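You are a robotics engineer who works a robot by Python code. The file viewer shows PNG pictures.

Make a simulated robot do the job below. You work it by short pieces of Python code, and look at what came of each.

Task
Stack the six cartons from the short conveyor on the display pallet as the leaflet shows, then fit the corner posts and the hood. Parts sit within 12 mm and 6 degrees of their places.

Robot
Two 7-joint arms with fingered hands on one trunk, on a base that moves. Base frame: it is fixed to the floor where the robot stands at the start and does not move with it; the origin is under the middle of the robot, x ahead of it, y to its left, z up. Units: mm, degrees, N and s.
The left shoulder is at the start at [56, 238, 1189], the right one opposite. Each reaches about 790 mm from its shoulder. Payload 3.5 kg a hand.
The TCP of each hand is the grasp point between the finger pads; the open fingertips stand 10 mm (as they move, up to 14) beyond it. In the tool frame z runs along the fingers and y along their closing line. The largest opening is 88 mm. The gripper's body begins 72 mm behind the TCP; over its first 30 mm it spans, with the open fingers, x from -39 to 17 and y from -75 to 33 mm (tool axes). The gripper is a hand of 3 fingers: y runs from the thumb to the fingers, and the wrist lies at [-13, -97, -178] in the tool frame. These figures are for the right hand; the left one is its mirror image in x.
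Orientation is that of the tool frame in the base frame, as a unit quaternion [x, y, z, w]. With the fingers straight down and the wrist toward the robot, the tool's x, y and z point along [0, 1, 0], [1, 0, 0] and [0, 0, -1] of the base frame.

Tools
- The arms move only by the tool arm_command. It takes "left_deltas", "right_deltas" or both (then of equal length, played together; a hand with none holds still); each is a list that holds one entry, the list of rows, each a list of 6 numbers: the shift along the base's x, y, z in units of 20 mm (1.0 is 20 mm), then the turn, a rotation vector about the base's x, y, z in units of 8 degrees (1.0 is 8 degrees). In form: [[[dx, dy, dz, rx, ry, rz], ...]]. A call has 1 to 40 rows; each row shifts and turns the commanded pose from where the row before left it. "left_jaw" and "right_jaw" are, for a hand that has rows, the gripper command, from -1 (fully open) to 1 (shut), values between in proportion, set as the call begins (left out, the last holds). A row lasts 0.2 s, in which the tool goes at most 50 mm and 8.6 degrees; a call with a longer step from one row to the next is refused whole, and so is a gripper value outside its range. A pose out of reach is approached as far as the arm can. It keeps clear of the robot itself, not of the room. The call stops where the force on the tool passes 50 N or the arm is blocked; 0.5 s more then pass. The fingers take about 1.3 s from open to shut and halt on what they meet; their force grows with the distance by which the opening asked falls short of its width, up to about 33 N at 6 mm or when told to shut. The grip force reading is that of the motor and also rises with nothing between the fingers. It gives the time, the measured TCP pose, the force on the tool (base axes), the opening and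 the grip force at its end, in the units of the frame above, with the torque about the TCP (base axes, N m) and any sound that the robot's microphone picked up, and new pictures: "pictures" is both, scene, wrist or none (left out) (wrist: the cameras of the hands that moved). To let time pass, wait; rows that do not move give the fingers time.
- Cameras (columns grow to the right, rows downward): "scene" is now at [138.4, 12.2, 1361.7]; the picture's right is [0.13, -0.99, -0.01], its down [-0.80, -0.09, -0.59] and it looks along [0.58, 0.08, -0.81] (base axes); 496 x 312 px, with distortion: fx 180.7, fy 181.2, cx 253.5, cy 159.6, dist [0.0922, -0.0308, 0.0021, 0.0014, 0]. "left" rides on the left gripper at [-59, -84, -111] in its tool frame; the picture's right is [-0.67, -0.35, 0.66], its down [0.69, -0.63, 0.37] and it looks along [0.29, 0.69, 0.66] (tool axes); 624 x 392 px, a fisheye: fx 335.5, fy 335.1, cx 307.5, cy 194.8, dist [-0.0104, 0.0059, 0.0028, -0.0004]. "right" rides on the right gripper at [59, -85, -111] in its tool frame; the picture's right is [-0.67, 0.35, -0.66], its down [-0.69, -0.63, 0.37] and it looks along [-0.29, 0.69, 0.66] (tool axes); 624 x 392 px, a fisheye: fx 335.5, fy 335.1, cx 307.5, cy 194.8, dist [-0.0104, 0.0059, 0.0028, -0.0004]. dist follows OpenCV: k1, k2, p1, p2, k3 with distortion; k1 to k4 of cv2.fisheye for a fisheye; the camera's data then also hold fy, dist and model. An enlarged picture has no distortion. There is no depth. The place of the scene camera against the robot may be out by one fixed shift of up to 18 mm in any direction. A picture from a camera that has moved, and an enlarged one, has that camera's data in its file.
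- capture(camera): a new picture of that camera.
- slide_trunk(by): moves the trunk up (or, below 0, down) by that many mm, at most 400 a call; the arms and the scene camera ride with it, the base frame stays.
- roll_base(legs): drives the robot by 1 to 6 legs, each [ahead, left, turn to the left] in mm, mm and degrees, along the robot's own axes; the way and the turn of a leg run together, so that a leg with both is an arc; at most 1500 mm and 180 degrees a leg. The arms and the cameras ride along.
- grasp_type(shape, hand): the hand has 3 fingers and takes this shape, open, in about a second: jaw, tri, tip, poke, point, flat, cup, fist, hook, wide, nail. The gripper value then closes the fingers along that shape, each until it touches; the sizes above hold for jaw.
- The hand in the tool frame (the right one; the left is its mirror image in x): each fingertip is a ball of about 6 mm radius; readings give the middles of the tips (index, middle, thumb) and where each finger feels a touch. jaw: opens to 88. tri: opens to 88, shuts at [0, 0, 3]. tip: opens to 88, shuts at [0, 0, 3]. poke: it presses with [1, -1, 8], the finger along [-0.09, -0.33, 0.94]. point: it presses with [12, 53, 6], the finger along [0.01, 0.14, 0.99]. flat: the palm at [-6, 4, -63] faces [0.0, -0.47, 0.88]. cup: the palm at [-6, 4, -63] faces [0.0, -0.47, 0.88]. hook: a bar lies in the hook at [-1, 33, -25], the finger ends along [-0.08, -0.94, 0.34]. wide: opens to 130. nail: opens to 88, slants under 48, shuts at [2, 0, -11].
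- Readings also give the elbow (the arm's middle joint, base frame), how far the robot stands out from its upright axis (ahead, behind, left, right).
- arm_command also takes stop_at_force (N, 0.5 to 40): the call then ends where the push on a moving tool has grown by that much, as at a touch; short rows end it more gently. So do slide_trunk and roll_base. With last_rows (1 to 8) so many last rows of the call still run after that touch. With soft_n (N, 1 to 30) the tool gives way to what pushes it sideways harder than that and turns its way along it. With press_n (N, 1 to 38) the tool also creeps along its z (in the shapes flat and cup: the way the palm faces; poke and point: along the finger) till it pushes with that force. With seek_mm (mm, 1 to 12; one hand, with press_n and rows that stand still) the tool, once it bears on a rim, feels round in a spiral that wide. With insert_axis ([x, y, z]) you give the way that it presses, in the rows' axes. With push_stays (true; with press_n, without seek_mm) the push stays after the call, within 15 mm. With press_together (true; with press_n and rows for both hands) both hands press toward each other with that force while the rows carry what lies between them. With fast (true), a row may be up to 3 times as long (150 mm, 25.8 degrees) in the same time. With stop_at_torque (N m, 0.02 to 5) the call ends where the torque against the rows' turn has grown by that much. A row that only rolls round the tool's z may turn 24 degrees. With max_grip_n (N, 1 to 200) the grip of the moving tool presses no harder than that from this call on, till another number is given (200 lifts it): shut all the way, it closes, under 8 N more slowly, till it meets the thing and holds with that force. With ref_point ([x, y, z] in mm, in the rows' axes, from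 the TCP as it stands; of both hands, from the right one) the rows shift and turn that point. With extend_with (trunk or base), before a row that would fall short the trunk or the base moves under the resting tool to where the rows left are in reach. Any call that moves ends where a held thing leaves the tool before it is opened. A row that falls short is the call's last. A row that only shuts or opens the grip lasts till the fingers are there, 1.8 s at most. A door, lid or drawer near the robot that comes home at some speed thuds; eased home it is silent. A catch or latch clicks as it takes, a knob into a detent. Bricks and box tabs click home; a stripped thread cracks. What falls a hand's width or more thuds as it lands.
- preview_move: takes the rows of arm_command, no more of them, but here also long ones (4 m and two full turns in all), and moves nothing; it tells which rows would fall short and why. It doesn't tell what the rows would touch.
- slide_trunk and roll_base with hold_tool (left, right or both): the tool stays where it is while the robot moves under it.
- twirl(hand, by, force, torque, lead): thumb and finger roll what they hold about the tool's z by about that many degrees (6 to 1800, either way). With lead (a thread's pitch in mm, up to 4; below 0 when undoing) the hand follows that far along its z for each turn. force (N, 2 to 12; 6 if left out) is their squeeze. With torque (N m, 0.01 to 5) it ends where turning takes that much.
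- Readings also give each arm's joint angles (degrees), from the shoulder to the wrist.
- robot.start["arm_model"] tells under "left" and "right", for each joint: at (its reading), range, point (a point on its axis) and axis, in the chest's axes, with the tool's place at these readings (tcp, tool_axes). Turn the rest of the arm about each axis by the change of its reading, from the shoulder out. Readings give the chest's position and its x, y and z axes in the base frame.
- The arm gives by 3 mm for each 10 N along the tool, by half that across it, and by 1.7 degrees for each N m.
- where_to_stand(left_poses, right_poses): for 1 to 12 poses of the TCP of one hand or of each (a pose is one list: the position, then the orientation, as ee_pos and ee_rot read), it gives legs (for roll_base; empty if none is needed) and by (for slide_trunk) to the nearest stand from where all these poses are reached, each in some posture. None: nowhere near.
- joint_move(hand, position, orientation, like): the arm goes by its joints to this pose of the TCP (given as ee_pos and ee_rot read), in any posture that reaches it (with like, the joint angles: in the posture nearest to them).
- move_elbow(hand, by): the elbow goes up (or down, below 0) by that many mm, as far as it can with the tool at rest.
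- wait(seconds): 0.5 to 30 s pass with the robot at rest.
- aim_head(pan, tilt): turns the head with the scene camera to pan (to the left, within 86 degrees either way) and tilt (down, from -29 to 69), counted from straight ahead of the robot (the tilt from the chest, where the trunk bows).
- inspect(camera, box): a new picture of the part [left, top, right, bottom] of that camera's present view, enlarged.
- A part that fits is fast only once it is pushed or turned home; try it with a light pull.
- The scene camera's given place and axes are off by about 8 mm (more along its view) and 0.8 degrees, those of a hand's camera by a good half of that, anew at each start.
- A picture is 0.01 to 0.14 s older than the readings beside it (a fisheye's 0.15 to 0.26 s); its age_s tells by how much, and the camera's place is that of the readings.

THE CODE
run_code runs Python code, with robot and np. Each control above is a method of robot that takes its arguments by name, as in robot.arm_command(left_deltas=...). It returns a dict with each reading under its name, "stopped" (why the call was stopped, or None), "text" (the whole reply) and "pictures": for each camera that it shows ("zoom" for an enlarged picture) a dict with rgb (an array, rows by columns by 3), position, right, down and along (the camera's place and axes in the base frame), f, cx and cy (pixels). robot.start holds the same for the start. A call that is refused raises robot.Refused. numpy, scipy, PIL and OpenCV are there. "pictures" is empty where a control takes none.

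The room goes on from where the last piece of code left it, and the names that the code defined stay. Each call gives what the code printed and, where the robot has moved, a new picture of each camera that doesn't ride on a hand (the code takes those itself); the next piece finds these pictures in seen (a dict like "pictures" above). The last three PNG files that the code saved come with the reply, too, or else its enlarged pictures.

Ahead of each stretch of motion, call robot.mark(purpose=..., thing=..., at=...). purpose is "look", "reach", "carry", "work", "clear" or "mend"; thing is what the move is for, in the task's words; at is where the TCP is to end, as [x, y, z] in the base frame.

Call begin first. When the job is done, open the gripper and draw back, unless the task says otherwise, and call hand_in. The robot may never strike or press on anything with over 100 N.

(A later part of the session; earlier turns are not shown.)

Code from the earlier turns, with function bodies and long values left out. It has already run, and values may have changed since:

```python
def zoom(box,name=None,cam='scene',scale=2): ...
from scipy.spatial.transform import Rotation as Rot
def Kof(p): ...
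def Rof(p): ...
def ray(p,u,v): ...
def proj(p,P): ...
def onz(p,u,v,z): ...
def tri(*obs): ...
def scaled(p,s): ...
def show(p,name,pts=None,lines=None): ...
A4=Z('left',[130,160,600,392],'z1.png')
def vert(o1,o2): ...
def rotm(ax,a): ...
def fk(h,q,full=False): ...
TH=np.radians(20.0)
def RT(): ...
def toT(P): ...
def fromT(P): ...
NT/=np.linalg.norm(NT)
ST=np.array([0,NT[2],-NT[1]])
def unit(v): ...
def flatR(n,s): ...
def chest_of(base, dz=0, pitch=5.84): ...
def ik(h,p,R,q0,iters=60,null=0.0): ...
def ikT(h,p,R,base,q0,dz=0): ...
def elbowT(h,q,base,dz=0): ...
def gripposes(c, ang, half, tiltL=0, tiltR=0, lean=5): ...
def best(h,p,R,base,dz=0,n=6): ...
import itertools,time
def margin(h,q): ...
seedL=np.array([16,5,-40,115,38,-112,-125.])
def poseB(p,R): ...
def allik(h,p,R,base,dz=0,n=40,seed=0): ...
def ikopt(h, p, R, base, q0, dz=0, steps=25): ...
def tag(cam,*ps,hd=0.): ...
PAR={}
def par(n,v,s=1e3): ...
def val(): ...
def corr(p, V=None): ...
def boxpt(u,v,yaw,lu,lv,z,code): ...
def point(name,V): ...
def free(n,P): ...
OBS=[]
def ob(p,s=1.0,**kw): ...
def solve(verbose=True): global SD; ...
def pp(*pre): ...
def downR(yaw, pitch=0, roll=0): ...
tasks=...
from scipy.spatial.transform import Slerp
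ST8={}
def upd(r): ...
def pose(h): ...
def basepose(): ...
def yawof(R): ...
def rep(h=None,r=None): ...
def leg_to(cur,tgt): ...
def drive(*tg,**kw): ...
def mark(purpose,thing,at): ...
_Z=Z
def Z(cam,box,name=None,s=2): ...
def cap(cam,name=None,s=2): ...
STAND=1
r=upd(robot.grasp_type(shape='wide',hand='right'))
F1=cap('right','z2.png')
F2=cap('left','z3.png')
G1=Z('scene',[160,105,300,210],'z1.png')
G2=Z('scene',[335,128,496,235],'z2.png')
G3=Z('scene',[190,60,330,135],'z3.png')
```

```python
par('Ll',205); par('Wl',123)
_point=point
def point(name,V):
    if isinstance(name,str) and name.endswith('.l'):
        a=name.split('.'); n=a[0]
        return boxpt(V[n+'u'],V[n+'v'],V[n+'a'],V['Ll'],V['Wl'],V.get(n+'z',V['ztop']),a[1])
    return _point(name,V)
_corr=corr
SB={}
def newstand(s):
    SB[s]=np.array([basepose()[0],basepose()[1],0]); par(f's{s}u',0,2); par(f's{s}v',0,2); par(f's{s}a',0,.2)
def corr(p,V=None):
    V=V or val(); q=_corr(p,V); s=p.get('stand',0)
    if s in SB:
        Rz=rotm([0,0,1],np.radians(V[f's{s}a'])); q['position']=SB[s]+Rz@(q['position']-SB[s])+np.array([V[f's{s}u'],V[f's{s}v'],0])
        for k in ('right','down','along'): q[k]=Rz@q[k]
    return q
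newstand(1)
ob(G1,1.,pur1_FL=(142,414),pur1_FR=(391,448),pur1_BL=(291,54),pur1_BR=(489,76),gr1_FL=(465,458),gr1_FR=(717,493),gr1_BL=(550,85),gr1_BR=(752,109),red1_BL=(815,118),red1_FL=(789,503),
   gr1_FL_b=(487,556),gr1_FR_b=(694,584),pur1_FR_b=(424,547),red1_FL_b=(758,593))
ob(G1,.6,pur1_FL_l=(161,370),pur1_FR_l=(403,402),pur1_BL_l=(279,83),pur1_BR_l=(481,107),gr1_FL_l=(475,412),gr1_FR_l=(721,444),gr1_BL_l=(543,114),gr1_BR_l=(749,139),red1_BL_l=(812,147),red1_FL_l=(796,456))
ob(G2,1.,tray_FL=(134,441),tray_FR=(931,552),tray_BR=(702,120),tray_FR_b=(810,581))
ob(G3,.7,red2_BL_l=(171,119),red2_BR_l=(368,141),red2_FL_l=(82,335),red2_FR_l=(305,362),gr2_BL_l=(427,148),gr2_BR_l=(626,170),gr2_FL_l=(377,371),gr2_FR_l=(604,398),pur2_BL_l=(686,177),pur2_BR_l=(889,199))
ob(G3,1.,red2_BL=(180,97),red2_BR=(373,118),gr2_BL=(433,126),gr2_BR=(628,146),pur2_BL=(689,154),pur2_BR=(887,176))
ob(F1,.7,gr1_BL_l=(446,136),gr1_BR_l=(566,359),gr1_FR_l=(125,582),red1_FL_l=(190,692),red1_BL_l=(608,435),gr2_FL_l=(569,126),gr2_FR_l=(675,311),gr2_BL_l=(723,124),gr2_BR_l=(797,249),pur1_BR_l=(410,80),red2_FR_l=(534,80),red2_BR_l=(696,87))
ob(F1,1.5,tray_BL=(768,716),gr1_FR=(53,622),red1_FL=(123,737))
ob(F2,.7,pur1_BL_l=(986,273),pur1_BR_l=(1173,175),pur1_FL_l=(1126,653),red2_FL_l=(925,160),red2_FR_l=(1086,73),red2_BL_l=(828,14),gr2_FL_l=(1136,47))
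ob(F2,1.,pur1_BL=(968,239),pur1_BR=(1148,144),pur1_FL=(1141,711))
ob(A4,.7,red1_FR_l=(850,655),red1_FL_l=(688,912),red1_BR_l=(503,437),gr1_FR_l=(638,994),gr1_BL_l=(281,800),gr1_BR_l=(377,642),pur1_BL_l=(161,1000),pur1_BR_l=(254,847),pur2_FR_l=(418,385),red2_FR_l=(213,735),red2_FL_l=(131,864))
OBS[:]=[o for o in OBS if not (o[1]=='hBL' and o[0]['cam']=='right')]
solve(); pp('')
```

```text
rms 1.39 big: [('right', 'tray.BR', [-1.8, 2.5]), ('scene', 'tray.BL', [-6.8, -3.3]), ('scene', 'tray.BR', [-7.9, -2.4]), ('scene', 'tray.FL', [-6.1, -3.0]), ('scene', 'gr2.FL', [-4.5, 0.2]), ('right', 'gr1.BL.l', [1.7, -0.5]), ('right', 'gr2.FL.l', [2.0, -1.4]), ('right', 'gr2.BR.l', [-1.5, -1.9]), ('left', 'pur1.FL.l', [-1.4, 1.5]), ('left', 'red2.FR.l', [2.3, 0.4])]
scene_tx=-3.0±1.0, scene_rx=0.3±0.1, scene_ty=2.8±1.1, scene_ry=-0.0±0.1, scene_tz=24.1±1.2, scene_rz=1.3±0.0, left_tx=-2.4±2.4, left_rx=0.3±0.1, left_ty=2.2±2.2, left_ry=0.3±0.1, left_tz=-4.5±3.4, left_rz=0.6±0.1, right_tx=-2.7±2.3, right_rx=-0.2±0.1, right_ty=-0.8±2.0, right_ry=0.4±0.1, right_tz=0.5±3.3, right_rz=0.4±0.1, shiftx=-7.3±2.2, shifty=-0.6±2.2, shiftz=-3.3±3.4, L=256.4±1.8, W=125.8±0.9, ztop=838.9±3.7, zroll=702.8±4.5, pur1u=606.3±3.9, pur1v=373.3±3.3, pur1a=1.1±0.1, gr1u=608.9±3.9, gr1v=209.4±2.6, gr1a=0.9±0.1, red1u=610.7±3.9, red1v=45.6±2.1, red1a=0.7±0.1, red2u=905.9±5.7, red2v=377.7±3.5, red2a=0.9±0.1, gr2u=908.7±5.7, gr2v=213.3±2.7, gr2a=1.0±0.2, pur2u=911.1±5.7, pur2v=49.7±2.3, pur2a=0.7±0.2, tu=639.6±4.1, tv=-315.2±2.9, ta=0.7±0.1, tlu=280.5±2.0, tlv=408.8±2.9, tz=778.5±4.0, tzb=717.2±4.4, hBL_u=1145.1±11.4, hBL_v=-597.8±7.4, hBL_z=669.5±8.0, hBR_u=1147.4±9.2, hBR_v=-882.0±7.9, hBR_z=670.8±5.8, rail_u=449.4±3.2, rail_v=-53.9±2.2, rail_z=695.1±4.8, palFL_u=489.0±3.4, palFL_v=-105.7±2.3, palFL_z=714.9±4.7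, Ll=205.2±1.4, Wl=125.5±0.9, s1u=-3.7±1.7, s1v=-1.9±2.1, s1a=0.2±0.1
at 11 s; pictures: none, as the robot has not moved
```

```python
VIEWS={}
def vkey(p): return (p['cam'],)+tuple(np.round(p['position'],0))+tuple(np.round(p['along'],2))
_corr2=corr
def corr(p,V=None):
    V=V or val(); q=_corr2(p,V); i=VIEWS.get(vkey(p))
    if p['cam']=='scene': q['position']=q['position']+np.array([V[f'wshift{k}'] for k in 'xyz'])
    if i is not None:
        Rz=Rot.from_rotvec(np.radians([V[f'V{i}r{k}'] for k in 'xyz'])).as_matrix()
        q['position']=q['position']+np.array([V[f'V{i}t{k}'] for k in 'xyz'])
        for k in ('right','down','along'): q[k]=Rz@q[k]
    return q
for k in 'xyz': par(f'wshift{k}',0,8)
def regviews(st=.6,sr=.15):
    for o in OBS:
        k=vkey(o[0])
        if k not in VIEWS:
            i=VIEWS[k]=len(VIEWS)
            for a in 'xyz': par(f'V{i}t{a}',0,st); par(f'V{i}r{a}',0,sr)
for k in 'xyz': PAR[f'scene_t{k}'][2]=12
regviews(); t0=time.time(); solve(); print(time.time()-t0); pp('scene','left','right','shift','wsh','L','W','z','t','s1','pur','gr','red')
for k,i in VIEWS.items(): print(k[0],np.array(k[1:]),[round(PAR[f'V{i}{a}'][0],2) for a in ('tx','ty','tz','rx','ry','rz')])
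```

```text
rms 0.9 big: [('scene', 'gr2.FL', [-4.3, 0.1]), ('right', 'gr2.FL.l', [1.8, -1.3]), ('right', 'gr2.BR.l', [-1.3, -1.7]), ('left', 'red2.FR.l', [2.3, 0.4])]
9.11799693107605
scene_tx=2.4±2.1, scene_rx=0.2±0.1, scene_ty=2.7±3.1, scene_ry=-0.3±0.1, scene_tz=25.1±2.8, scene_rz=0.8±0.1, left_tx=-0.7±2.2, left_rx=-0.1±0.2, left_ty=-0.0±2.2, left_ry=0.2±0.2, left_tz=-4.6±3.3, left_rz=0.3±0.2, right_tx=-2.2±2.3, right_rx=0.2±0.2, right_ty=1.0±2.1, right_ry=0.1±0.1, right_tz=-0.7±3.4, right_rz=0.1±0.2, shiftx=-1.7±3.1, shifty=-2.9±3.0, shiftz=-0.7±6.1, L=257.8±1.9, W=126.2±0.9, ztop=838.2±3.8, zroll=701.5±4.6, pur1u=611.5±3.8, pur1v=369.7±3.4, pur1a=0.6±0.2, gr1u=612.5±3.7, gr1v=205.4±2.6, gr1a=0.3±0.2, red1u=612.6±3.7, red1v=41.0±2.2, red1a=0.1±0.2, red2u=912.5±5.6, red2v=371.4±3.9, red2a=0.4±0.2, gr2u=913.8±5.6, gr2v=206.2±3.2, gr2a=0.4±0.2, pur2u=914.6±5.7, pur2v=41.9±2.8, pur2a=0.1±0.3, tu=638.0±4.1, tv=-322.1±3.2, ta=0.1±0.2, tlu=282.0±2.1, tlv=411.5±3.0, tz=777.4±4.1, tzb=716.0±4.5, Ll=206.1±1.5, Wl=125.9±0.9, s1u=-0.1±1.6, s1v=-2.0±2.1, s1a=0.1±0.1, wshiftx=-9.5±3.0, wshifty=4.8±3.3, wshiftz=-0.7±6.1
scene [ 169.      0.   1424.      0.93    0.     -0.36] [0.05, -0.07, 0.06, -0.07, -0.06, -0.03]
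left [ 458.    134.   1152.      0.69    0.29   -0.66] [-0.02, 0.3, 0.33, -0.03, -0.11, -0.13]
right [ 331.   -159.   1052.      0.69   -0.28   -0.66] [0.11, -0.1, -0.01, -0.04, -0.03, -0.01]
scene [  97.     98.   1390.      0.33    0.72   -0.61] [-0.01, 0.01, 0.15, -0.01, -0.14, 0.05]
scene [ 123.    -79.   1388.      0.52   -0.58   -0.63] [0.02, 0.09, 0.06, 0.08, -0.05, 0.0]
scene [ 138.     12.   1362.      0.58    0.08   -0.81] [-0.15, -0.06, -0.03, -0.03, 0.06, -0.06]
scene [ 186.    254.   1356.      0.49    0.22   -0.84] [0.03, 0.06, -0.25, 0.03, 0.08, 0.02]
right [ 426.    287.   1052.      0.71    0.25   -0.66] [-0.22, 0.01, -0.06, -0.04, 0.09, 0.01]
left [ 324.    591.   1152.      0.33    0.67   -0.66] [0.17, -0.23, -0.26, -0.05, 0.02, 0.19]
at 11 s; pictures: none, as the robot has not moved
```

```python
def path(h,wps,start=None,vmax=40.,wmax=7.5,n=None):
    # smooth path through waypoints (p,R) in the table frame; corners rounded, eased at both ends
    p0,R0=start or pose(h); P=[np.array(p0,float)]+[np.array(w[0],float) for w in wps]; Rs=[R0]+[w[1] for w in wps]
    d=[max(np.linalg.norm(P[i+1]-P[i])/vmax,np.degrees(Rot.from_matrix(Rs[i+1]@Rs[i].T).magnitude())/wmax,1e-3) for i in range(len(wps))]
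    s=np.r_[0,np.cumsum(d)]; tot=s[-1]
    if n is None: n=int(np.ceil(tot))+2 if tot>1.5 else 2
    w=np.ones(n)
    if n>=5: w[0]=w[-1]=.33; w[1]=w[-2]=.67
    t=np.r_[0,np.cumsum(w)]/w.sum()*tot; t=np.clip(t,0,tot)
    pos=np.array([np.interp(t,s,np.array(P)[:,k]) for k in range(3)]).T
    if len(wps)>1 and n>4: pos[1:-1]=.2*pos[:-2]+.6*pos[1:-1]+.2*pos[2:]
    return pos,Slerp(s,Rot.from_matrix(Rs))(t)
def rows_of(pos,rot):
    return [list(map(float,np.r_[fromT(pos[i+1]-pos[i])/20,fromT(np.degrees((rot[i+1]*rot[i].inv()).as_rotvec()))/8])) for i in range(len(pos)-1)]
def plan(left=None,right=None,n=None,**kw):
    d={h:w for h,w in (('left',left),('right',right)) if w}
    n=n or max(len(path(h,w,**kw)[0])-1 for h,w in d.items())
    return {h+'_deltas':[rows_of(*path(h,w,n=n,**kw))] for h,w in d.items()}
def go(left=None,right=None,vmax=40.,wmax=7.5,n=None,preview=False,hold=0,start=None,**kw):
    a=plan(left,right,n=n,vmax=vmax,wmax=wmax,start=start)
    for k in a: a[k][0]+=[[0.]*6]*hold
    if preview: print(len(list(a.values())[0][0]),'rows:',robot.preview_move(**a)['text']); return
    r=upd(robot.arm_command(**a,**kw))
    for h in ('left','right'):
        if h+'_deltas' in a: rep(h,r)
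    return r
def cpose(n): V=val(); return V[n+'u'],V[n+'v'],V[n+'a']
u,v,a=cpose('pur1')
Rw=[([u-5,v-60,945],downR(70)),([u,v,880],downR(90+a))]
Lw=[([400,680,1050],downR(-35))]
go(left=Lw,right=Rw,preview=True)
```

```text
12 rows: every row is in reach
left fingertips at the last pose, as now bent (base frame): [[189.0, 758.0, 1049.0], [194.0, 771.0, 1048.0], [95.0, 788.0, 1049.0]]
right fingertips at the last pose, as now bent (base frame): [[418.0, 620.0, 892.0], [431.0, 626.0, 892.0], [472.0, 491.0, 894.0]]
at 11 s; pictures: scene
```

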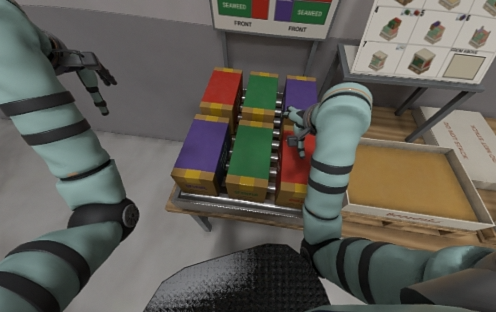

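```python
Rw=[([u-5,v-50,925],downR(75)),([u,v,853],downR(90+a))]
r=go(left=Lw,right=Rw,right_jaw=-1)
print(ST8['right_fingertips'])
H0=cap('right','z1.png'); H1=cap('left','z2.png')
H2=Z('scene',[160,105,300,210],'z3.png')
```

```text
t=14.5 left p=[ 399.5  679.1 1049.6] yaw=-34.8 z=[-0. -0. -1.] F=[ 0.8 -0.2 -1. ] T=[-0.03 -0.01  0.01] open=87.6 grip=0.0 q=[  32.   52.   20.   98.  136. -140.   17.] elbow=[ 131.  651. 1038.]
  > left joints allow a turn about the tool's z of: [40.0, -120.0]
  > right joints allow a turn about the tool's z of: [90.0, -50.0]
t=14.5 right p=[610.2 370.2 854. ] yaw=90.4 z=[-0. -0. -1.] F=[ 0.6 -0.   1.4] T=[-0.   -0.01  0.04] open=130.1 grip=0.0 q=[ 51.  13. -34.  75.  76. -83.  -2.] elbow=[488.  19. 992.]
  > left joints allow a turn about the tool's z of: [40.0, -120.0]
  > right joints allow a turn about the tool's z of: [90.0, -50.0]
[[4.7, 70.1, -11.7], [-9.3, 71.4, -11.7], [-0.5, -71.0, -13.3]]
at 15 s; pictures: scene, z1.png, z2.png, z3.png
```

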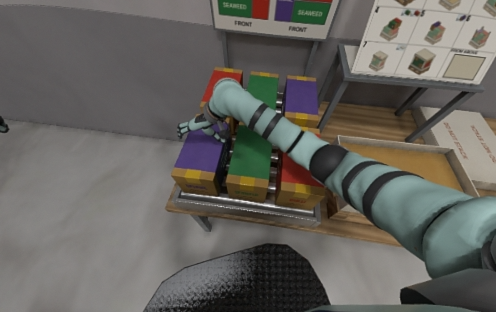

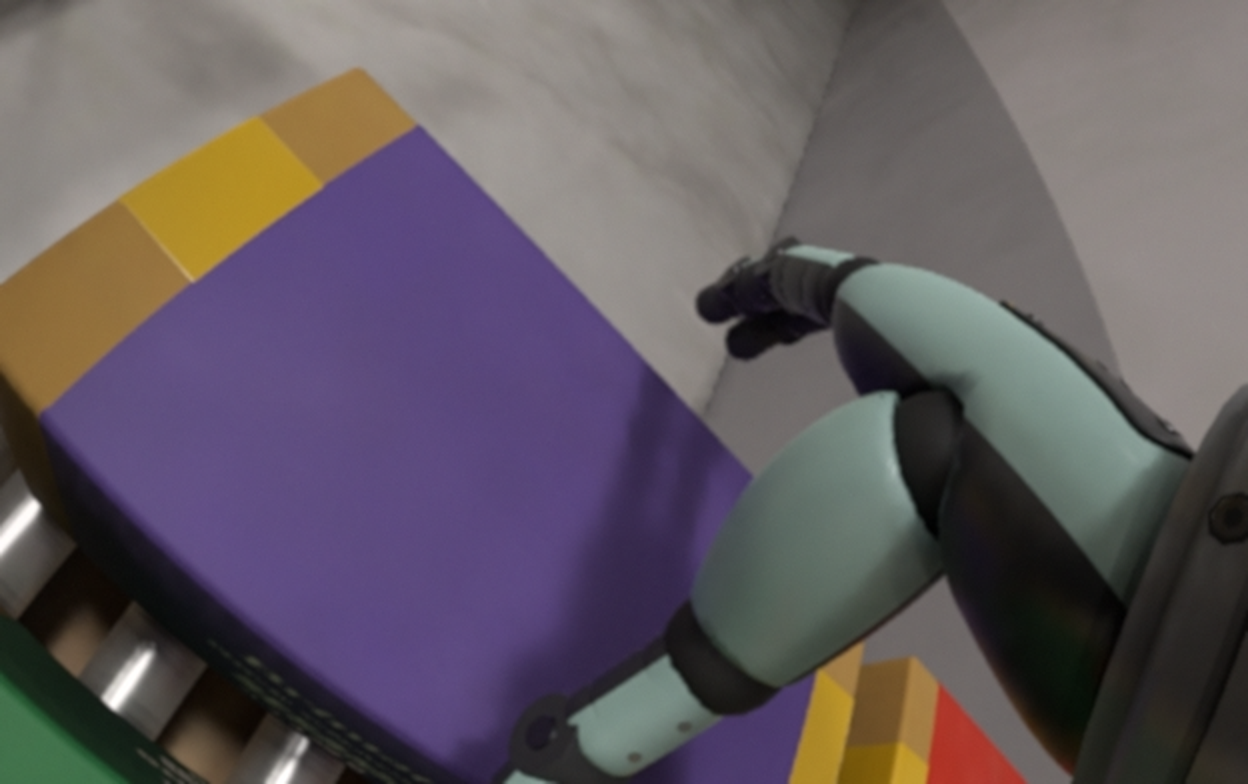

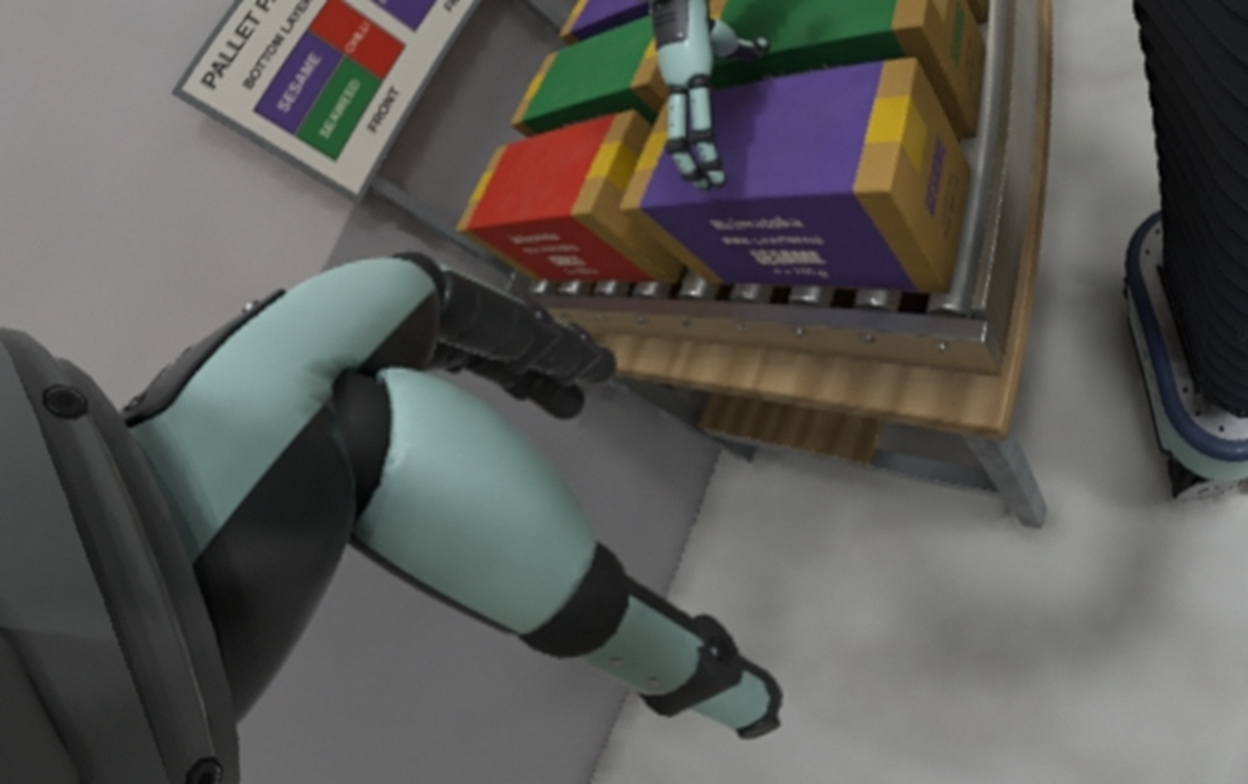

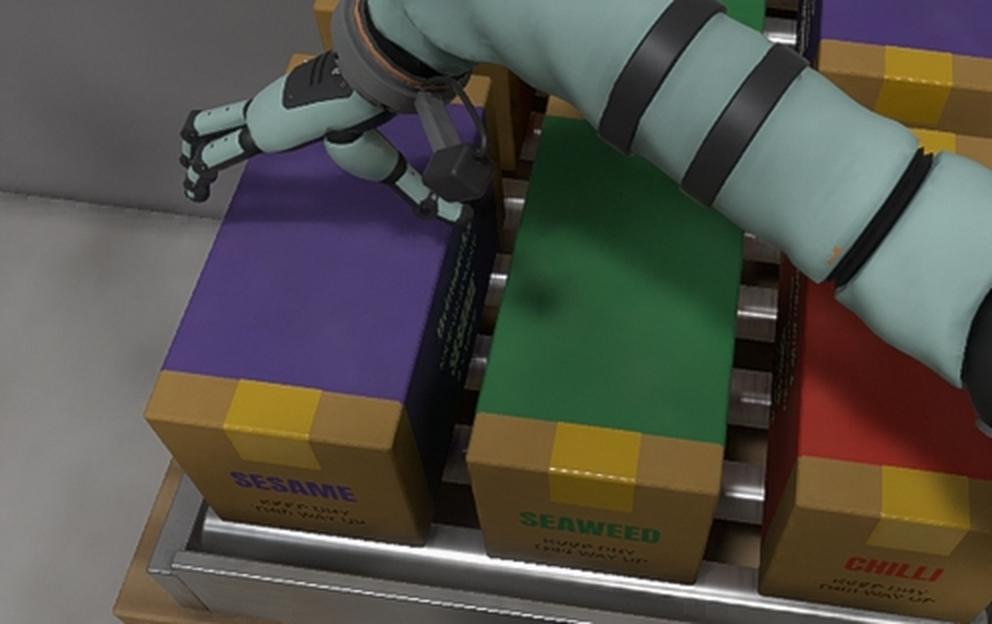

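```python
H3=Z('scene',[170,110,240,150],'z1.png')
H4=Z('left',[290,0,500,160],'z2.png',1.5)
H5=Z('left',[470,0,624,280],'z3.png',1.2)
ob(H0,.5,pur1_FL_l=(419,124),pur1_FR_l=(41,413)); ob(H0,1.,pur1_FL=(360,65),red2_FL=(914,657),red2_FL_l=(938,684))
ob(H1,.8,pur1_FL_l=(853,190),pur1_BL_l=(637,207),pur1_FR_l=(882,61),red2_FL_l=(571,213),red2_BL_l=(465,229),gr1_FR_l=(0,0)) 
OBS.pop()
ob(H1,1.,pur1_FL_b=(948,293),pur1_FR=(914,57),pur1_BL=(620,209),red2_BL=(457,228))
regviews(); solve(); pp('scene','left','right','shift','wsh','L','W','z','t','s1','pur1','gr1','red1')
p,R=pose('right'); tips=p+np.array(ST8['right_fingertips'])@R.T
print(tips, proj(corr(H0),tips), proj(corr(H3),tips), proj(corr(H4),tips))
```

```text
rms 0.89 big: [('scene', 'gr2.FL', [-4.4, 0.2]), ('right', 'gr2.FL.l', [1.8, -1.2]), ('right', 'gr2.BR.l', [-1.3, -1.8]), ('left', 'red2.FR.l', [2.2, 0.5])]
scene_tx=2.5±2.0, scene_rx=0.2±0.1, scene_ty=2.7±3.1, scene_ry=-0.3±0.1, scene_tz=25.2±2.7, scene_rz=0.9±0.1, left_tx=-0.9±1.8, left_rx=-0.0±0.1, left_ty=-0.6±1.3, left_ry=0.1±0.1, left_tz=-3.1±2.0, left_rz=0.4±0.1, right_tx=-1.8±1.8, right_rx=0.1±0.1, right_ty=0.0±1.4, right_ry=0.1±0.1, right_tz=1.0±1.9, right_rz=0.2±0.1, shiftx=-0.8±2.8, shifty=-3.2±2.8, shiftz=-1.0±6.1, L=257.1±1.0, W=125.9±0.5, ztop=838.2±2.7, zroll=700.5±3.0, pur1u=612.2±1.7, pur1v=369.0±1.7, pur1a=0.6±0.2, gr1u=613.3±1.5, gr1v=204.9±1.4, gr1a=0.4±0.2, red1u=613.6±1.3, red1v=40.9±1.2, red1a=0.1±0.2, tu=639.7±1.7, tv=-322.1±1.6, ta=0.1±0.2, tlu=281.9±1.2, tlv=411.5±1.8, tz=776.8±3.0, tzb=715.4±3.1, Ll=205.7±0.8, Wl=125.7±0.5, s1u=-0.6±1.3, s1v=-2.7±1.6, s1a=0.1±0.1, wshiftx=-8.4±2.8, wshifty=4.8±3.2, wshiftz=-1.0±6.1
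[[605.07 440.33 865.46]
 [619.06 441.72 865.42]
 [611.25 299.27 867.55]] [[719.79 305.37]
 [750.4  337.88]
 [514.12 812.51]] [[129.28 415.41]
 [144.78 367.36]
 [752.46 469.46]] [[248.15 602.25]
 [220.53 608.61]
 [345.23 314.56]]
at 15 s; pictures: z1.png, z2.png, z3.png
```

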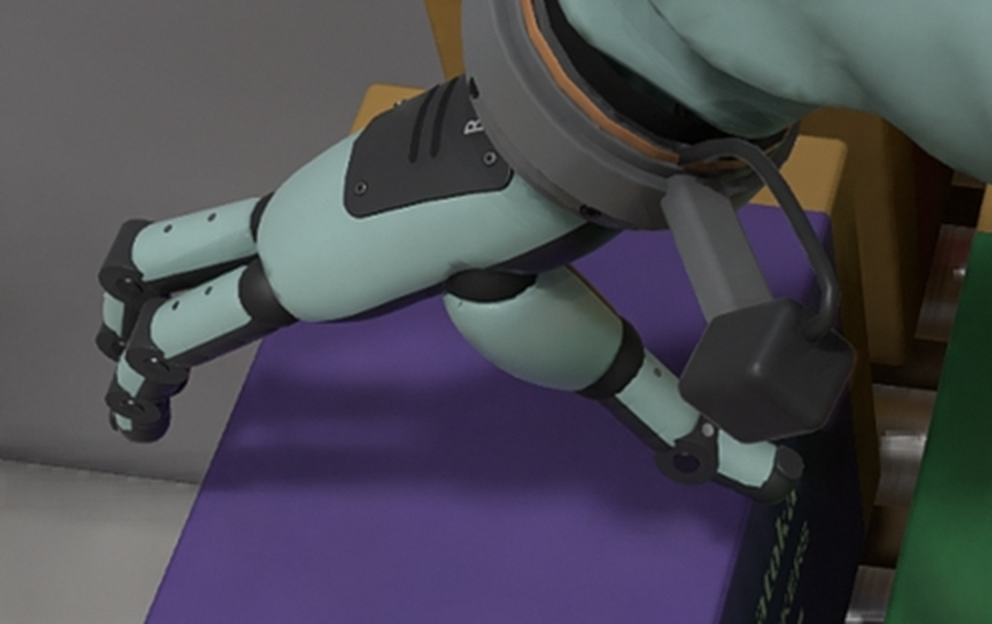

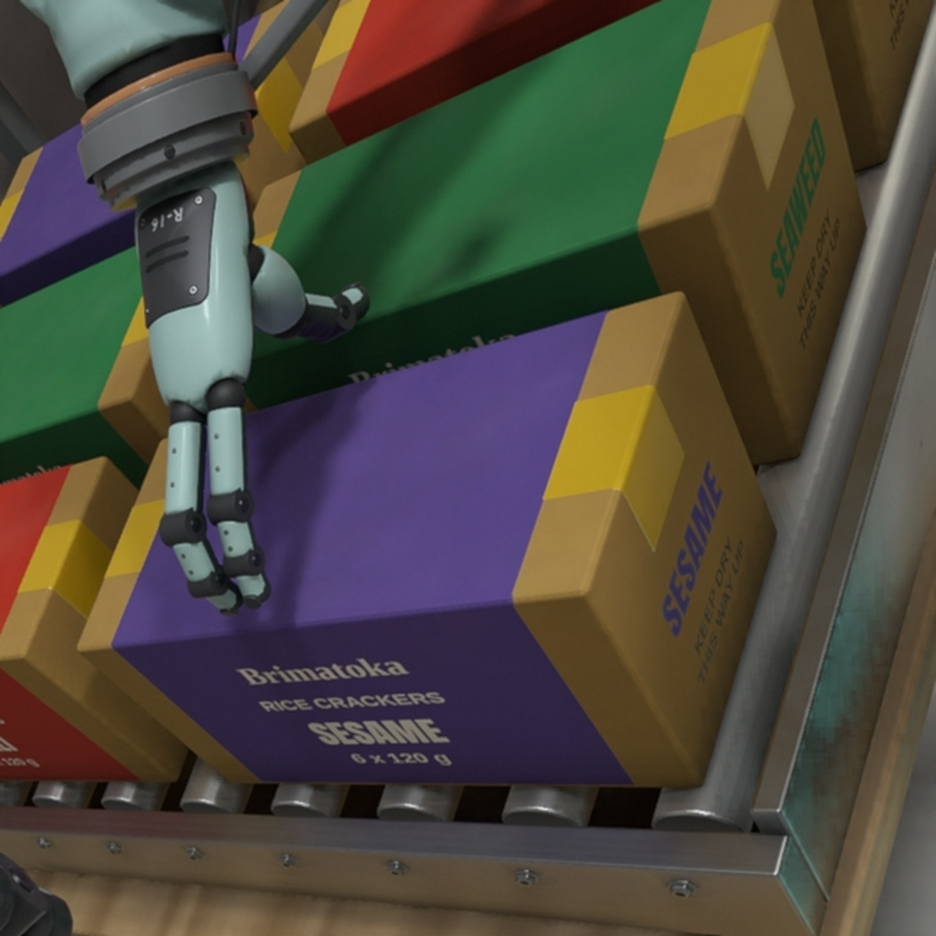

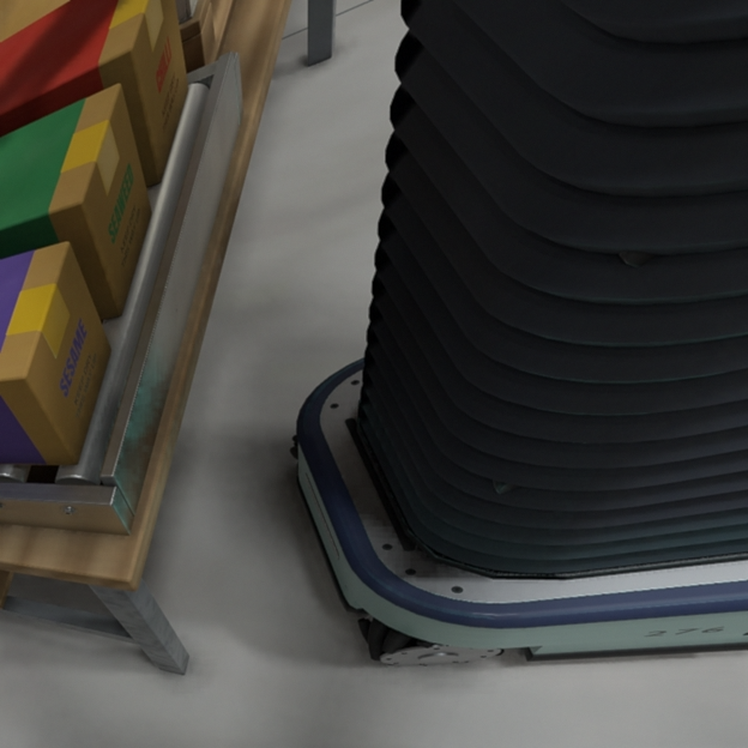

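```python
q=corr(H5); b=np.array(basepose()); Rb=rotm([0,0,1],np.radians(b[2]))
def inrob(P): return (P-np.array([b[0],b[1],0]))@Rb
for z in (200,250): print('column foot',z,[inrob(onz(q,u,v,z)).round(0) for u,v in ((350,420),(385,510),(415,550),(490,577),(600,575),(740,560))])
print('base top',[inrob(onz(q,u,v,200)).round(0) for u,v in ((300,420),(320,510),(370,590),(480,625))])
for u,v in ((362,380),(375,250),(388,130),(402,10)):
    o,d=ray(q,u,v); print('silhouette',[(o+d*(vv-o[1])/d[1]).round(0) for vv in (130,60)])
print('table corner',onz(corr(H1),1005,437,620),'leg',onz(q,183,672,0), 'edge',onz(q,280,60,620))
seedR2=np.array([50,0,30,80,55,-135,110.])
def scL(g,base,dz):
    q,e=ikopt('left',*g['left'],base,seedL,dz,steps=6); return (min(margin('left',q),q[3]-15) if e<1 and q[6]<0 else -e),q
def scR(g,base,dz):
    q,e=ikT('right',*g['right'],base,seedR2,dz); return (min(margin('right',q)+12,q[3]-15) if e<1 else -e),q
t0=time.time()
for tl,tr in ((-10,25),(-20,25),(-30,25)):
    for nm,c,ang,bases in (('pick',[612,369,788],0,[(200,369-dv,hd) for dv in (180,230,280) for hd in (25,35,45)]),
                           ('back',[705,-256,833],-90,[(200,-256+dv,hd) for dv in (0,80,160,240) for hd in (-20,-30,-40)]),
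                           ('front',[574,-256,833],-90,[(170,-256+dv,hd) for dv in (0,80,160,240) for hd in (-20,-30,-40)])):
        g=gripposes(c,ang,128.5,tl,tr); o=[]
        for base in bases:
            a,ql=scL(g,base,0); b_,qr=scR(g,base,0); o.append((round(min(a,b_)),base,ql.round(0),qr.round(0)))
        o.sort(key=lambda x:-x[0]); print(tl,tr,nm,*o[0]); print('            ',*o[1])
print(time.time()-t0)
```

```text
column foot 200 [array([ 163., -129.,  200.]), array([168.,  20., 200.]), array([158.,  82., 200.]), array([111., 129., 200.]), array([ 38., 140., 200.]), array([-43., 140., 200.])]
column foot 250 [array([ 172., -100.,  250.]), array([177.,  42., 250.]), array([168., 100., 250.]), array([123., 145., 250.]), array([ 54., 156., 250.]), array([-23., 155., 250.])]
base top [array([ 211., -151.,  200.]), array([227.,   3., 200.]), array([210., 128., 200.]), array([135., 185., 200.])]
silhouette [array([320., 130., 361.]), array([324.,  60., 258.])]
silhouette [array([323., 130., 575.]), array([326.,  60., 499.])]
silhouette [array([323., 130., 703.]), array([327.,  60., 644.])]
silhouette [array([324., 130., 794.]), array([327.,  60., 747.])]
table corner [429.83 517.95 620.  ] leg [478.93 475.98   0.  ] edge [ 428.69 -127.54  620.  ]
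-10 25 pick 29 (200, 89, 45) [  44.   29.  -55.  109.   67.  -83. -125.] [  51.    3.   38.   57.   77. -147.   88.]
             24 (200, 139, 35) [  36.   32.  -53.  120.   60.  -91. -111.] [  54.    0.   33.   52.   75. -145.   83.]
-10 25 back 14 (200, -96, -40) [  16.   23.   16.  112.  111. -143. -158.] [  57.  -19.   16.   56.   56. -113.   99.]
             13 (200, -176, -40) [   8.   27.   26.  115.  123. -149. -159.] [  50.  -20.   -4.   63.   60. -107.  110.]
-10 25 front 15 (170, -176, -20) [  16.   21.   -2.  121.  114. -143. -155.] [  17.  -20.    6.  115.   75. -145.  130.]
             15 (170, -176, -30) [   5.   25.    8.  129.  115. -141. -155.] [  22.  -20.   -2.  105.   71. -138.  126.]
-20 25 pick 29 (200, 89, 45) [  41.   31.  -50.  105.   77.  -77. -135.] [  51.    3.   38.   57.   77. -147.   88.]
             26 (200, 139, 35) [  32.   35.  -48.  118.   67.  -81. -120.] [  54.    0.   33.   52.   75. -145.   83.]
-20 25 back 17 (200, -16, -40) [  29.   21.    9.   95.  109. -139. -155.] [  65.   -9.   22.   40.   58. -109.   90.]
             16 (200, -96, -30) [  31.   21.    7.   93.  116. -145. -156.] [  49.  -18.   23.   73.   58. -125.  106.]
-20 25 front 15 (170, -256, -20) [  13.   33.    5.  114.  134. -145. -155.] [  12.  -20.  -12.  115.   62. -130.  131.]
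             15 (170, -256, -30) [  -0.   35.   18.  121.  135. -143. -157.] [  17.  -20.  -19.  106.   62. -126.  129.]
-30 25 pick 30 (200, 139, 35) [  30.   36.  -43.  114.   77.  -73. -131.] [  54.    0.   33.   52.   75. -145.   83.]
             28 (200, 89, 45) [  40.   31.  -46.   99.   88.  -74. -144.] [  51.    3.   38.   57.   77. -147.   88.]
-30 25 back 19 (200, -16, -40) [  33.   24.    9.   84.  119. -140. -153.] [  65.   -9.   22.   40.   58. -109.   90.]
             16 (200, -176, -30) [  27.   34.    7.   85.  136. -147. -156.] [  42.  -19.    5.   78.   59. -118.  114.]
-30 25 front 15 (170, -256, -20) [  17.   38.   -0.  104.  141. -143. -155.] [  12.  -20.  -12.  115.   62. -130.  131.]
             15 (170, -256, -30) [   3.   40.   13.  111.  142. -141. -156.] [  17.  -20.  -19.  106.   62. -126.  129.]
3.06632924079895
at 15 s; pictures: none, as the robot has not moved
```

```python
mark('reach','sesame carton',[612,369,788])
r=drive((200,110,42)); STAND=2; newstand(2)
r=upd(robot.grasp_type(shape='flat',hand='right'))
r=upd(robot.grasp_type(shape='flat',hand='left')); rep(None,r)
for h in ('left','right'):
    t=np.array(ST8[h+'_fingertips']); print(h,t.tolist(),'s',t@ST,'n',t@NT)
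I0=cap('right','z1.png',1.5); I1=cap('left','z2.png',1.5); I2=cap('scene','z3.png',2)
```

```text
base [195.8 113.1  42.2] None
t=17.9 left p=[ 267.   702.1 1050.4] yaw=-14.5 z=[ 0. -0. -1.] F=[ 0.2 -0.7  0. ] T=[ 0.01 -0.    0.  ] open=0.0 grip=0.1 q=[  32.   52.   20.   98.  136. -140.   17.] elbow=[  27.  582. 1040.]
t=17.9 right p=[571.9 485.  855. ] yaw=110.6 z=[-0.   -0.01 -1.  ] F=[0.  0.3 1.1] T=[-0.   -0.01 -0.02] open=0.0 grip=0.1 q=[ 51.  13. -34.  75.  76. -83.  -2.] elbow=[582. 115. 992.]
left [[-8.7, 75.8, -14.9], [9.1, 86.1, -12.6], [-41.0, 42.7, -36.6]] s [59.84 70.01 20.43] n [-48.85 -51.67 -52.4 ]
right [[9.5, 80.9, -19.6], [-8.7, 90.2, -17.2], [35.7, 47.6, -40.6]] s [62.13 71.46 22.86] n [-55.4  -57.66 -58.24]
at 18 s; pictures: scene, z1.png, z2.png, z3.png
```

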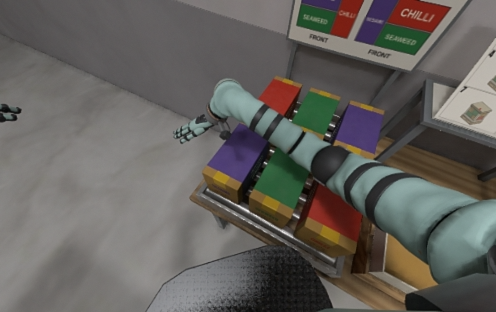

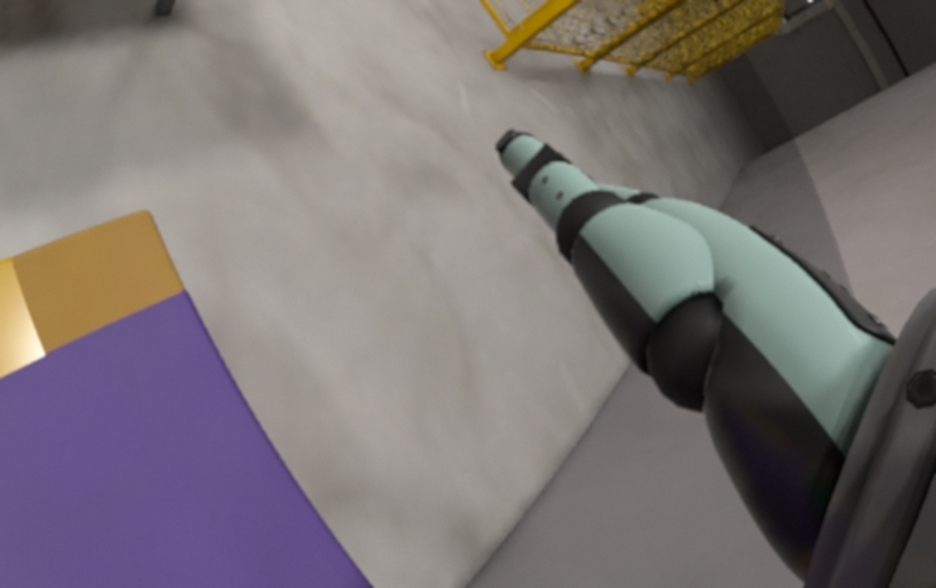

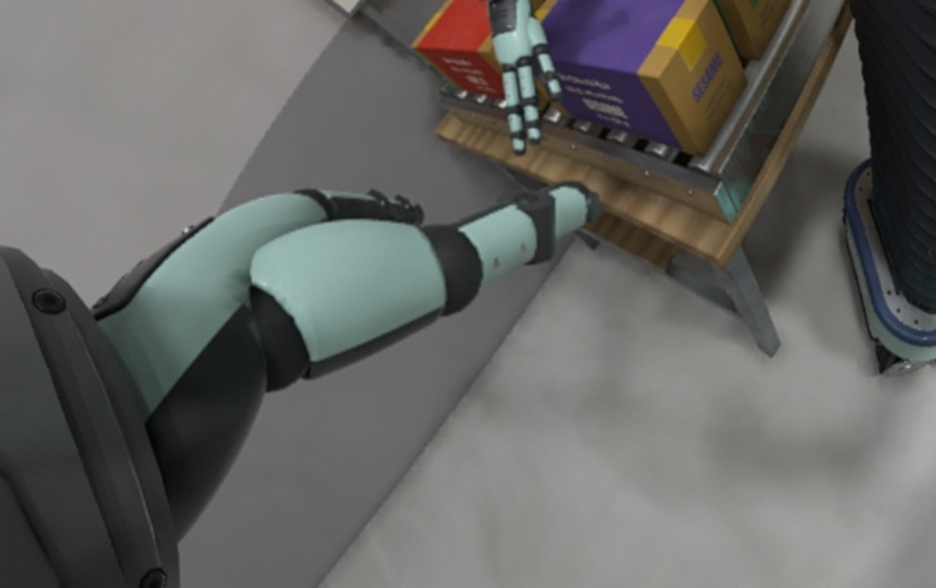

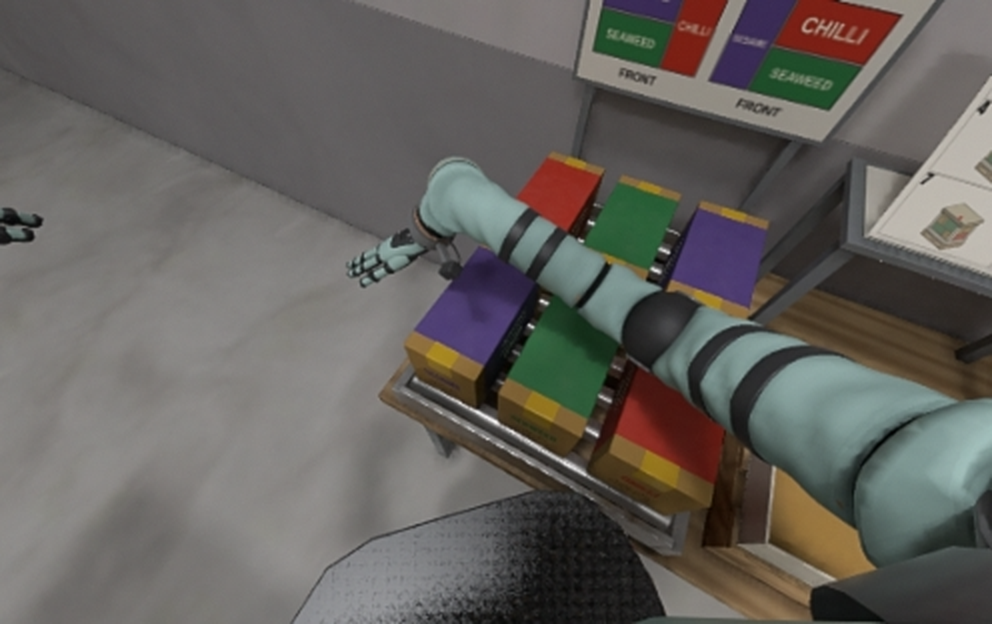

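```python
PADT=np.array([0,82.7,-13.1])
def spheres(h,shape='flat'):
    S=[]
    if shape=='flat':
        for tip,base in (((9.5,80.9,-19.6),(6,20,-54)),((-8.7,90.2,-17.2),(-12,22,-55))):
            for t in np.linspace(0,1,6): S.append((*(np.array(tip)*(1-t)+np.array(base)*t),7+3*t))
        for t in np.linspace(0,1,6): S.append((*(np.array((35.7,47.6,-40.6))*(1-t)+np.array((15,-25,-80))*t),7+9*t))
    else:
        tips=np.array(ST8[h+'_fingertips'])*([-1,1,1] if h=='left' else 1)
        for tip,base in zip(tips,((6,18,-60),(-12,20,-60),(5,-30,-70))):
            for t in np.linspace(0,1,6): S.append((*(tip*(1-t)+np.array(base)*t),7+6*t))
    S+=[(-4,0,-72,22),(-6,-22,-90,25),(-13,-55,-122,40),(-13,-75,-149,40),(-13,-97,-178,48),(59,-88,-114,24)]
    S=np.array(S,float)
    if h=='left': S[:,0]*=-1
    return S
def cbox(u,v,along,ztop): return (np.array([u,v,ztop-68.5]),np.array([128.5,63,68.5]) if along=='u' else np.array([63,128.5,68.5]))
def abox(u0,u1,v0,v1,z0,z1): return (np.array([u0+u1,v0+v1,z0+z1])/2,np.array([u1-u0,v1-v0,z1-z0])/2)
BOX={n:cbox(*cpose(n)[:2],'u',838) for n in ('pur1','gr1','red1','red2','gr2','pur2')}
BOX.update(table=abox(430,1170,-1015,518,590,630),conv=abox(445,1100,-55,480,630,705),tray=abox(498,781,-528,-116,630,777),stand=abox(900,1170,-540,-70,630,950),
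  leaf1=abox(925,1170,-530,-85,950,1000),leaf2=abox(965,1170,-530,-85,1000,1080),leaf3=abox(1010,1170,-530,-85,1080,1230),sign=abox(1080,1170,-20,440,700,1300),posts=abox(490,560,-945,-625,630,960))
def bdist(P,r,b): d=np.abs(P-b[0])-b[1]; return (np.linalg.norm(np.maximum(d,0),axis=-1)+np.minimum(d.max(-1),0)-r).min()
def clear(h,wps,shape='flat',lim=60,skip=(),start=None,n=60):
    pos,rot=path(h,wps,n=n,start=start); S=spheres(h,shape); P=pos[:,None]+np.einsum('nij,kj->nki',rot.as_matrix(),S[:,:3])
    d={k:round(float(bdist(P,S[:,3],b))) for k,b in BOX.items() if k not in skip}
    print(h,'clearance',{k:x for k,x in d.items() if x<lim})
def armclear(lim=70):
    for h in ('left','right'):
        c=toT(ST8['chest position']); Rc=RT().T@np.array(ST8['chest axes']).T; pts=c+fk(h,np.array(ST8[h+'_joint angles']),True)[2]@Rc.T
        P=np.r_[np.linspace(pts[1],pts[3],8),np.linspace(pts[3],pts[5],8)]
        print(h,'arm',{k:round(float(bdist(P,48,b))) for k,b in BOX.items() if bdist(P,48,b)<lim})
TL,TR,LEAN=-20,25,4
def grip(c,ang,half): return gripposes(c,ang,half,TL,TR,LEAN)
def yawed(pr,deg,dp=(0,0,0)): return (pr[0]+np.array(dp,float),rotm([0,0,1],np.radians(deg))@pr[1])
u,v,a=cpose('pur1')
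g=grip([u,v,865],a,128.5+14)
pl,Rl=pose('left'); pr,Rr=pose('right')
def mid(R0,R1,t): return Slerp([0,1],Rot.from_matrix([R0,R1]))(t).as_matrix()
Lw=[((pl+g['left'][0])/2+[0,0,10],mid(downR(-97),yawed(g['left'],83)[1],.5)),g['left']]
Rw=[((pr+g['right'][0])/2+[0,-10,45],mid(Rr,g['right'][1],.45)),g['right']]
clear('left',Lw); clear('right',Rw); print(g)
go(left=Lw,right=Rw,preview=True)
```

```text
left clearance {'pur1': 26}
right clearance {'pur1': 21, 'red2': 22}
{'left': (array([515.14, 391.98, 930.91]), array([[ 0.01, -0.4 ,  0.91],
       [-0.94, -0.32, -0.13],
       [ 0.34, -0.86, -0.38]])), 'right': (array([709.26, 340.47, 928.57]), array([[-0.01,  0.4 , -0.91],
       [ 0.91,  0.39,  0.16],
       [ 0.42, -0.83, -0.37]]))}
25 rows: every row is in reach
left fingertips at the last pose, as now bent (base frame): [[312.0, 516.0, 868.0], [317.0, 496.0, 865.0], [291.0, 555.0, 894.0]]
right fingertips at the last pose, as now bent (base frame): [[585.0, 615.0, 873.0], [590.0, 603.0, 856.0], [587.0, 622.0, 919.0]]
at 18 s; pictures: scene
```

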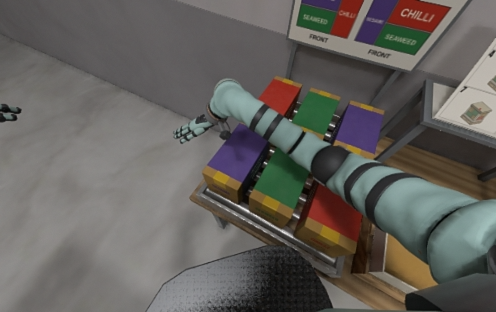

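```python
def rebase(pr,bfrom,bto):
    Rz=rotm([0,0,1],np.radians(bto[2]-bfrom[2])); return (Rz@(np.array(pr[0],float)-[bfrom[0],bfrom[1],0])+[bto[0],bto[1],0],Rz@pr[1])
def rebg(g,bfrom,bto): return {h:rebase(g[h],bfrom,bto) for h in g}
def prev(left=None,right=None,sub=2):
    a={}
    for h,w in (('left',left),('right',right)):
        if not w: continue
        W=[pose(h)]+list(w); P=[W[0][0]]; R=[W[0][1]]
        for i in range(len(w)):
            for t in np.linspace(0,1,sub+1)[1:]: P.append(W[i][0]*(1-t)+np.array(W[i+1][0])*t); R.append(mid(W[i][1],W[i+1][1],t))
        a[h+'_deltas']=[rows_of(np.array(P),Rot.from_matrix(R))]
    print('\n'.join(l for l in robot.preview_move(**a)['text'].split('\n') if 'fingertips' not in l))
b=basepose()
for pb,tgt in (((200,-60,-35),[705,-256]),((200,-30,-38),[705,-256]),((190,-110,-30),[705,-256]),((170,-200,-25),[574,-256]),((140,-150,-30),[574,-256])):
    seq=[grip([u,v,788],a,128.5),grip([u,v,945],a,128.5),rebg(grip(tgt+[945],-90,128.5),pb,b),rebg(grip(tgt+[833],-90,128.5),pb,b)]
    print(pb,tgt); prev(Lw+[s['left'] for s in seq],Rw+[s['right'] for s in seq])
```

```text
(200, -60, -35) [705, -256]
every row is in reach
(200, -30, -38) [705, -256]
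every row is in reach
(190, -110, -30) [705, -256]
every row is in reach
(170, -200, -25) [574, -256]
every row is in reach
(140, -150, -30) [574, -256]
every row is in reach
at 18 s; pictures: scene
```

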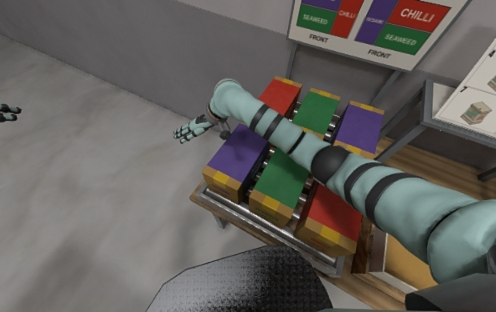

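```python
r=go(left=Lw,right=Rw); armclear()
def pads():
    o={}
    for h in ('left','right'):
        p,R=pose(h); o[h]=p+R@PADT; print(h,'pad',o[h].round(1),'tips',(p+np.array(ST8[h+'_fingertips'])@R.T).round(1).tolist())
    return o
pads(); print(ST8['left_fingertips'],ST8['right_fingertips'])
J0=cap('right','z1.png',1.5); J1=cap('left','z2.png',1.5); J2=Z('scene',[180,70,340,240],'z3.png')
```

```text
t=24.2 left p=[514.2 392.1 930.6] yaw=-142.0 z=[ 0.91 -0.13 -0.38] F=[-0.1  0.  -0.1] T=[ 0.01  0.05 -0.03] open=0.0 grip=0.1 q=[  29.   12.  -26.  120.   84. -123. -119.] elbow=[158. 443. 920.]
  > left joints allow a turn about the tool's z of: [210.0, -120.0]
  > right joints allow a turn about the tool's z of: [50.0, -80.0]
t=24.2 right p=[710.1 340.5 927.9] yaw=44.4 z=[-0.92  0.16 -0.37] F=[ 0.1 -0.  -0.9] T=[ 0.02 -0.01 -0.01] open=0.0 grip=0.0 q=[  54.   41.  -31.   64.  128. -109.   90.] elbow=[ 671.   19. 1059.]
  > left joints allow a turn about the tool's z of: [210.0, -120.0]
  > right joints allow a turn about the tool's z of: [50.0, -80.0]
left arm {}
right arm {}
left pad [468.7 367.6 864.7] tips [[462.3, 378.9, 866.0], [462.6, 357.4, 863.0], [458.3, 414.0, 892.9]]
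right pad [755.3 370.9 864.3] tips [[760.4, 377.8, 872.3], [758.7, 365.0, 856.2], [765.1, 383.1, 917.3]]
[[-10.2, 80.6, -20.9], [9.0, 89.9, -16.7], [-34.0, 48.0, -39.5]] [[9.5, 80.9, -19.6], [-8.9, 88.5, -14.2], [33.4, 47.6, -39.7]]
at 24 s; pictures: scene, z1.png, z2.png, z3.png
```

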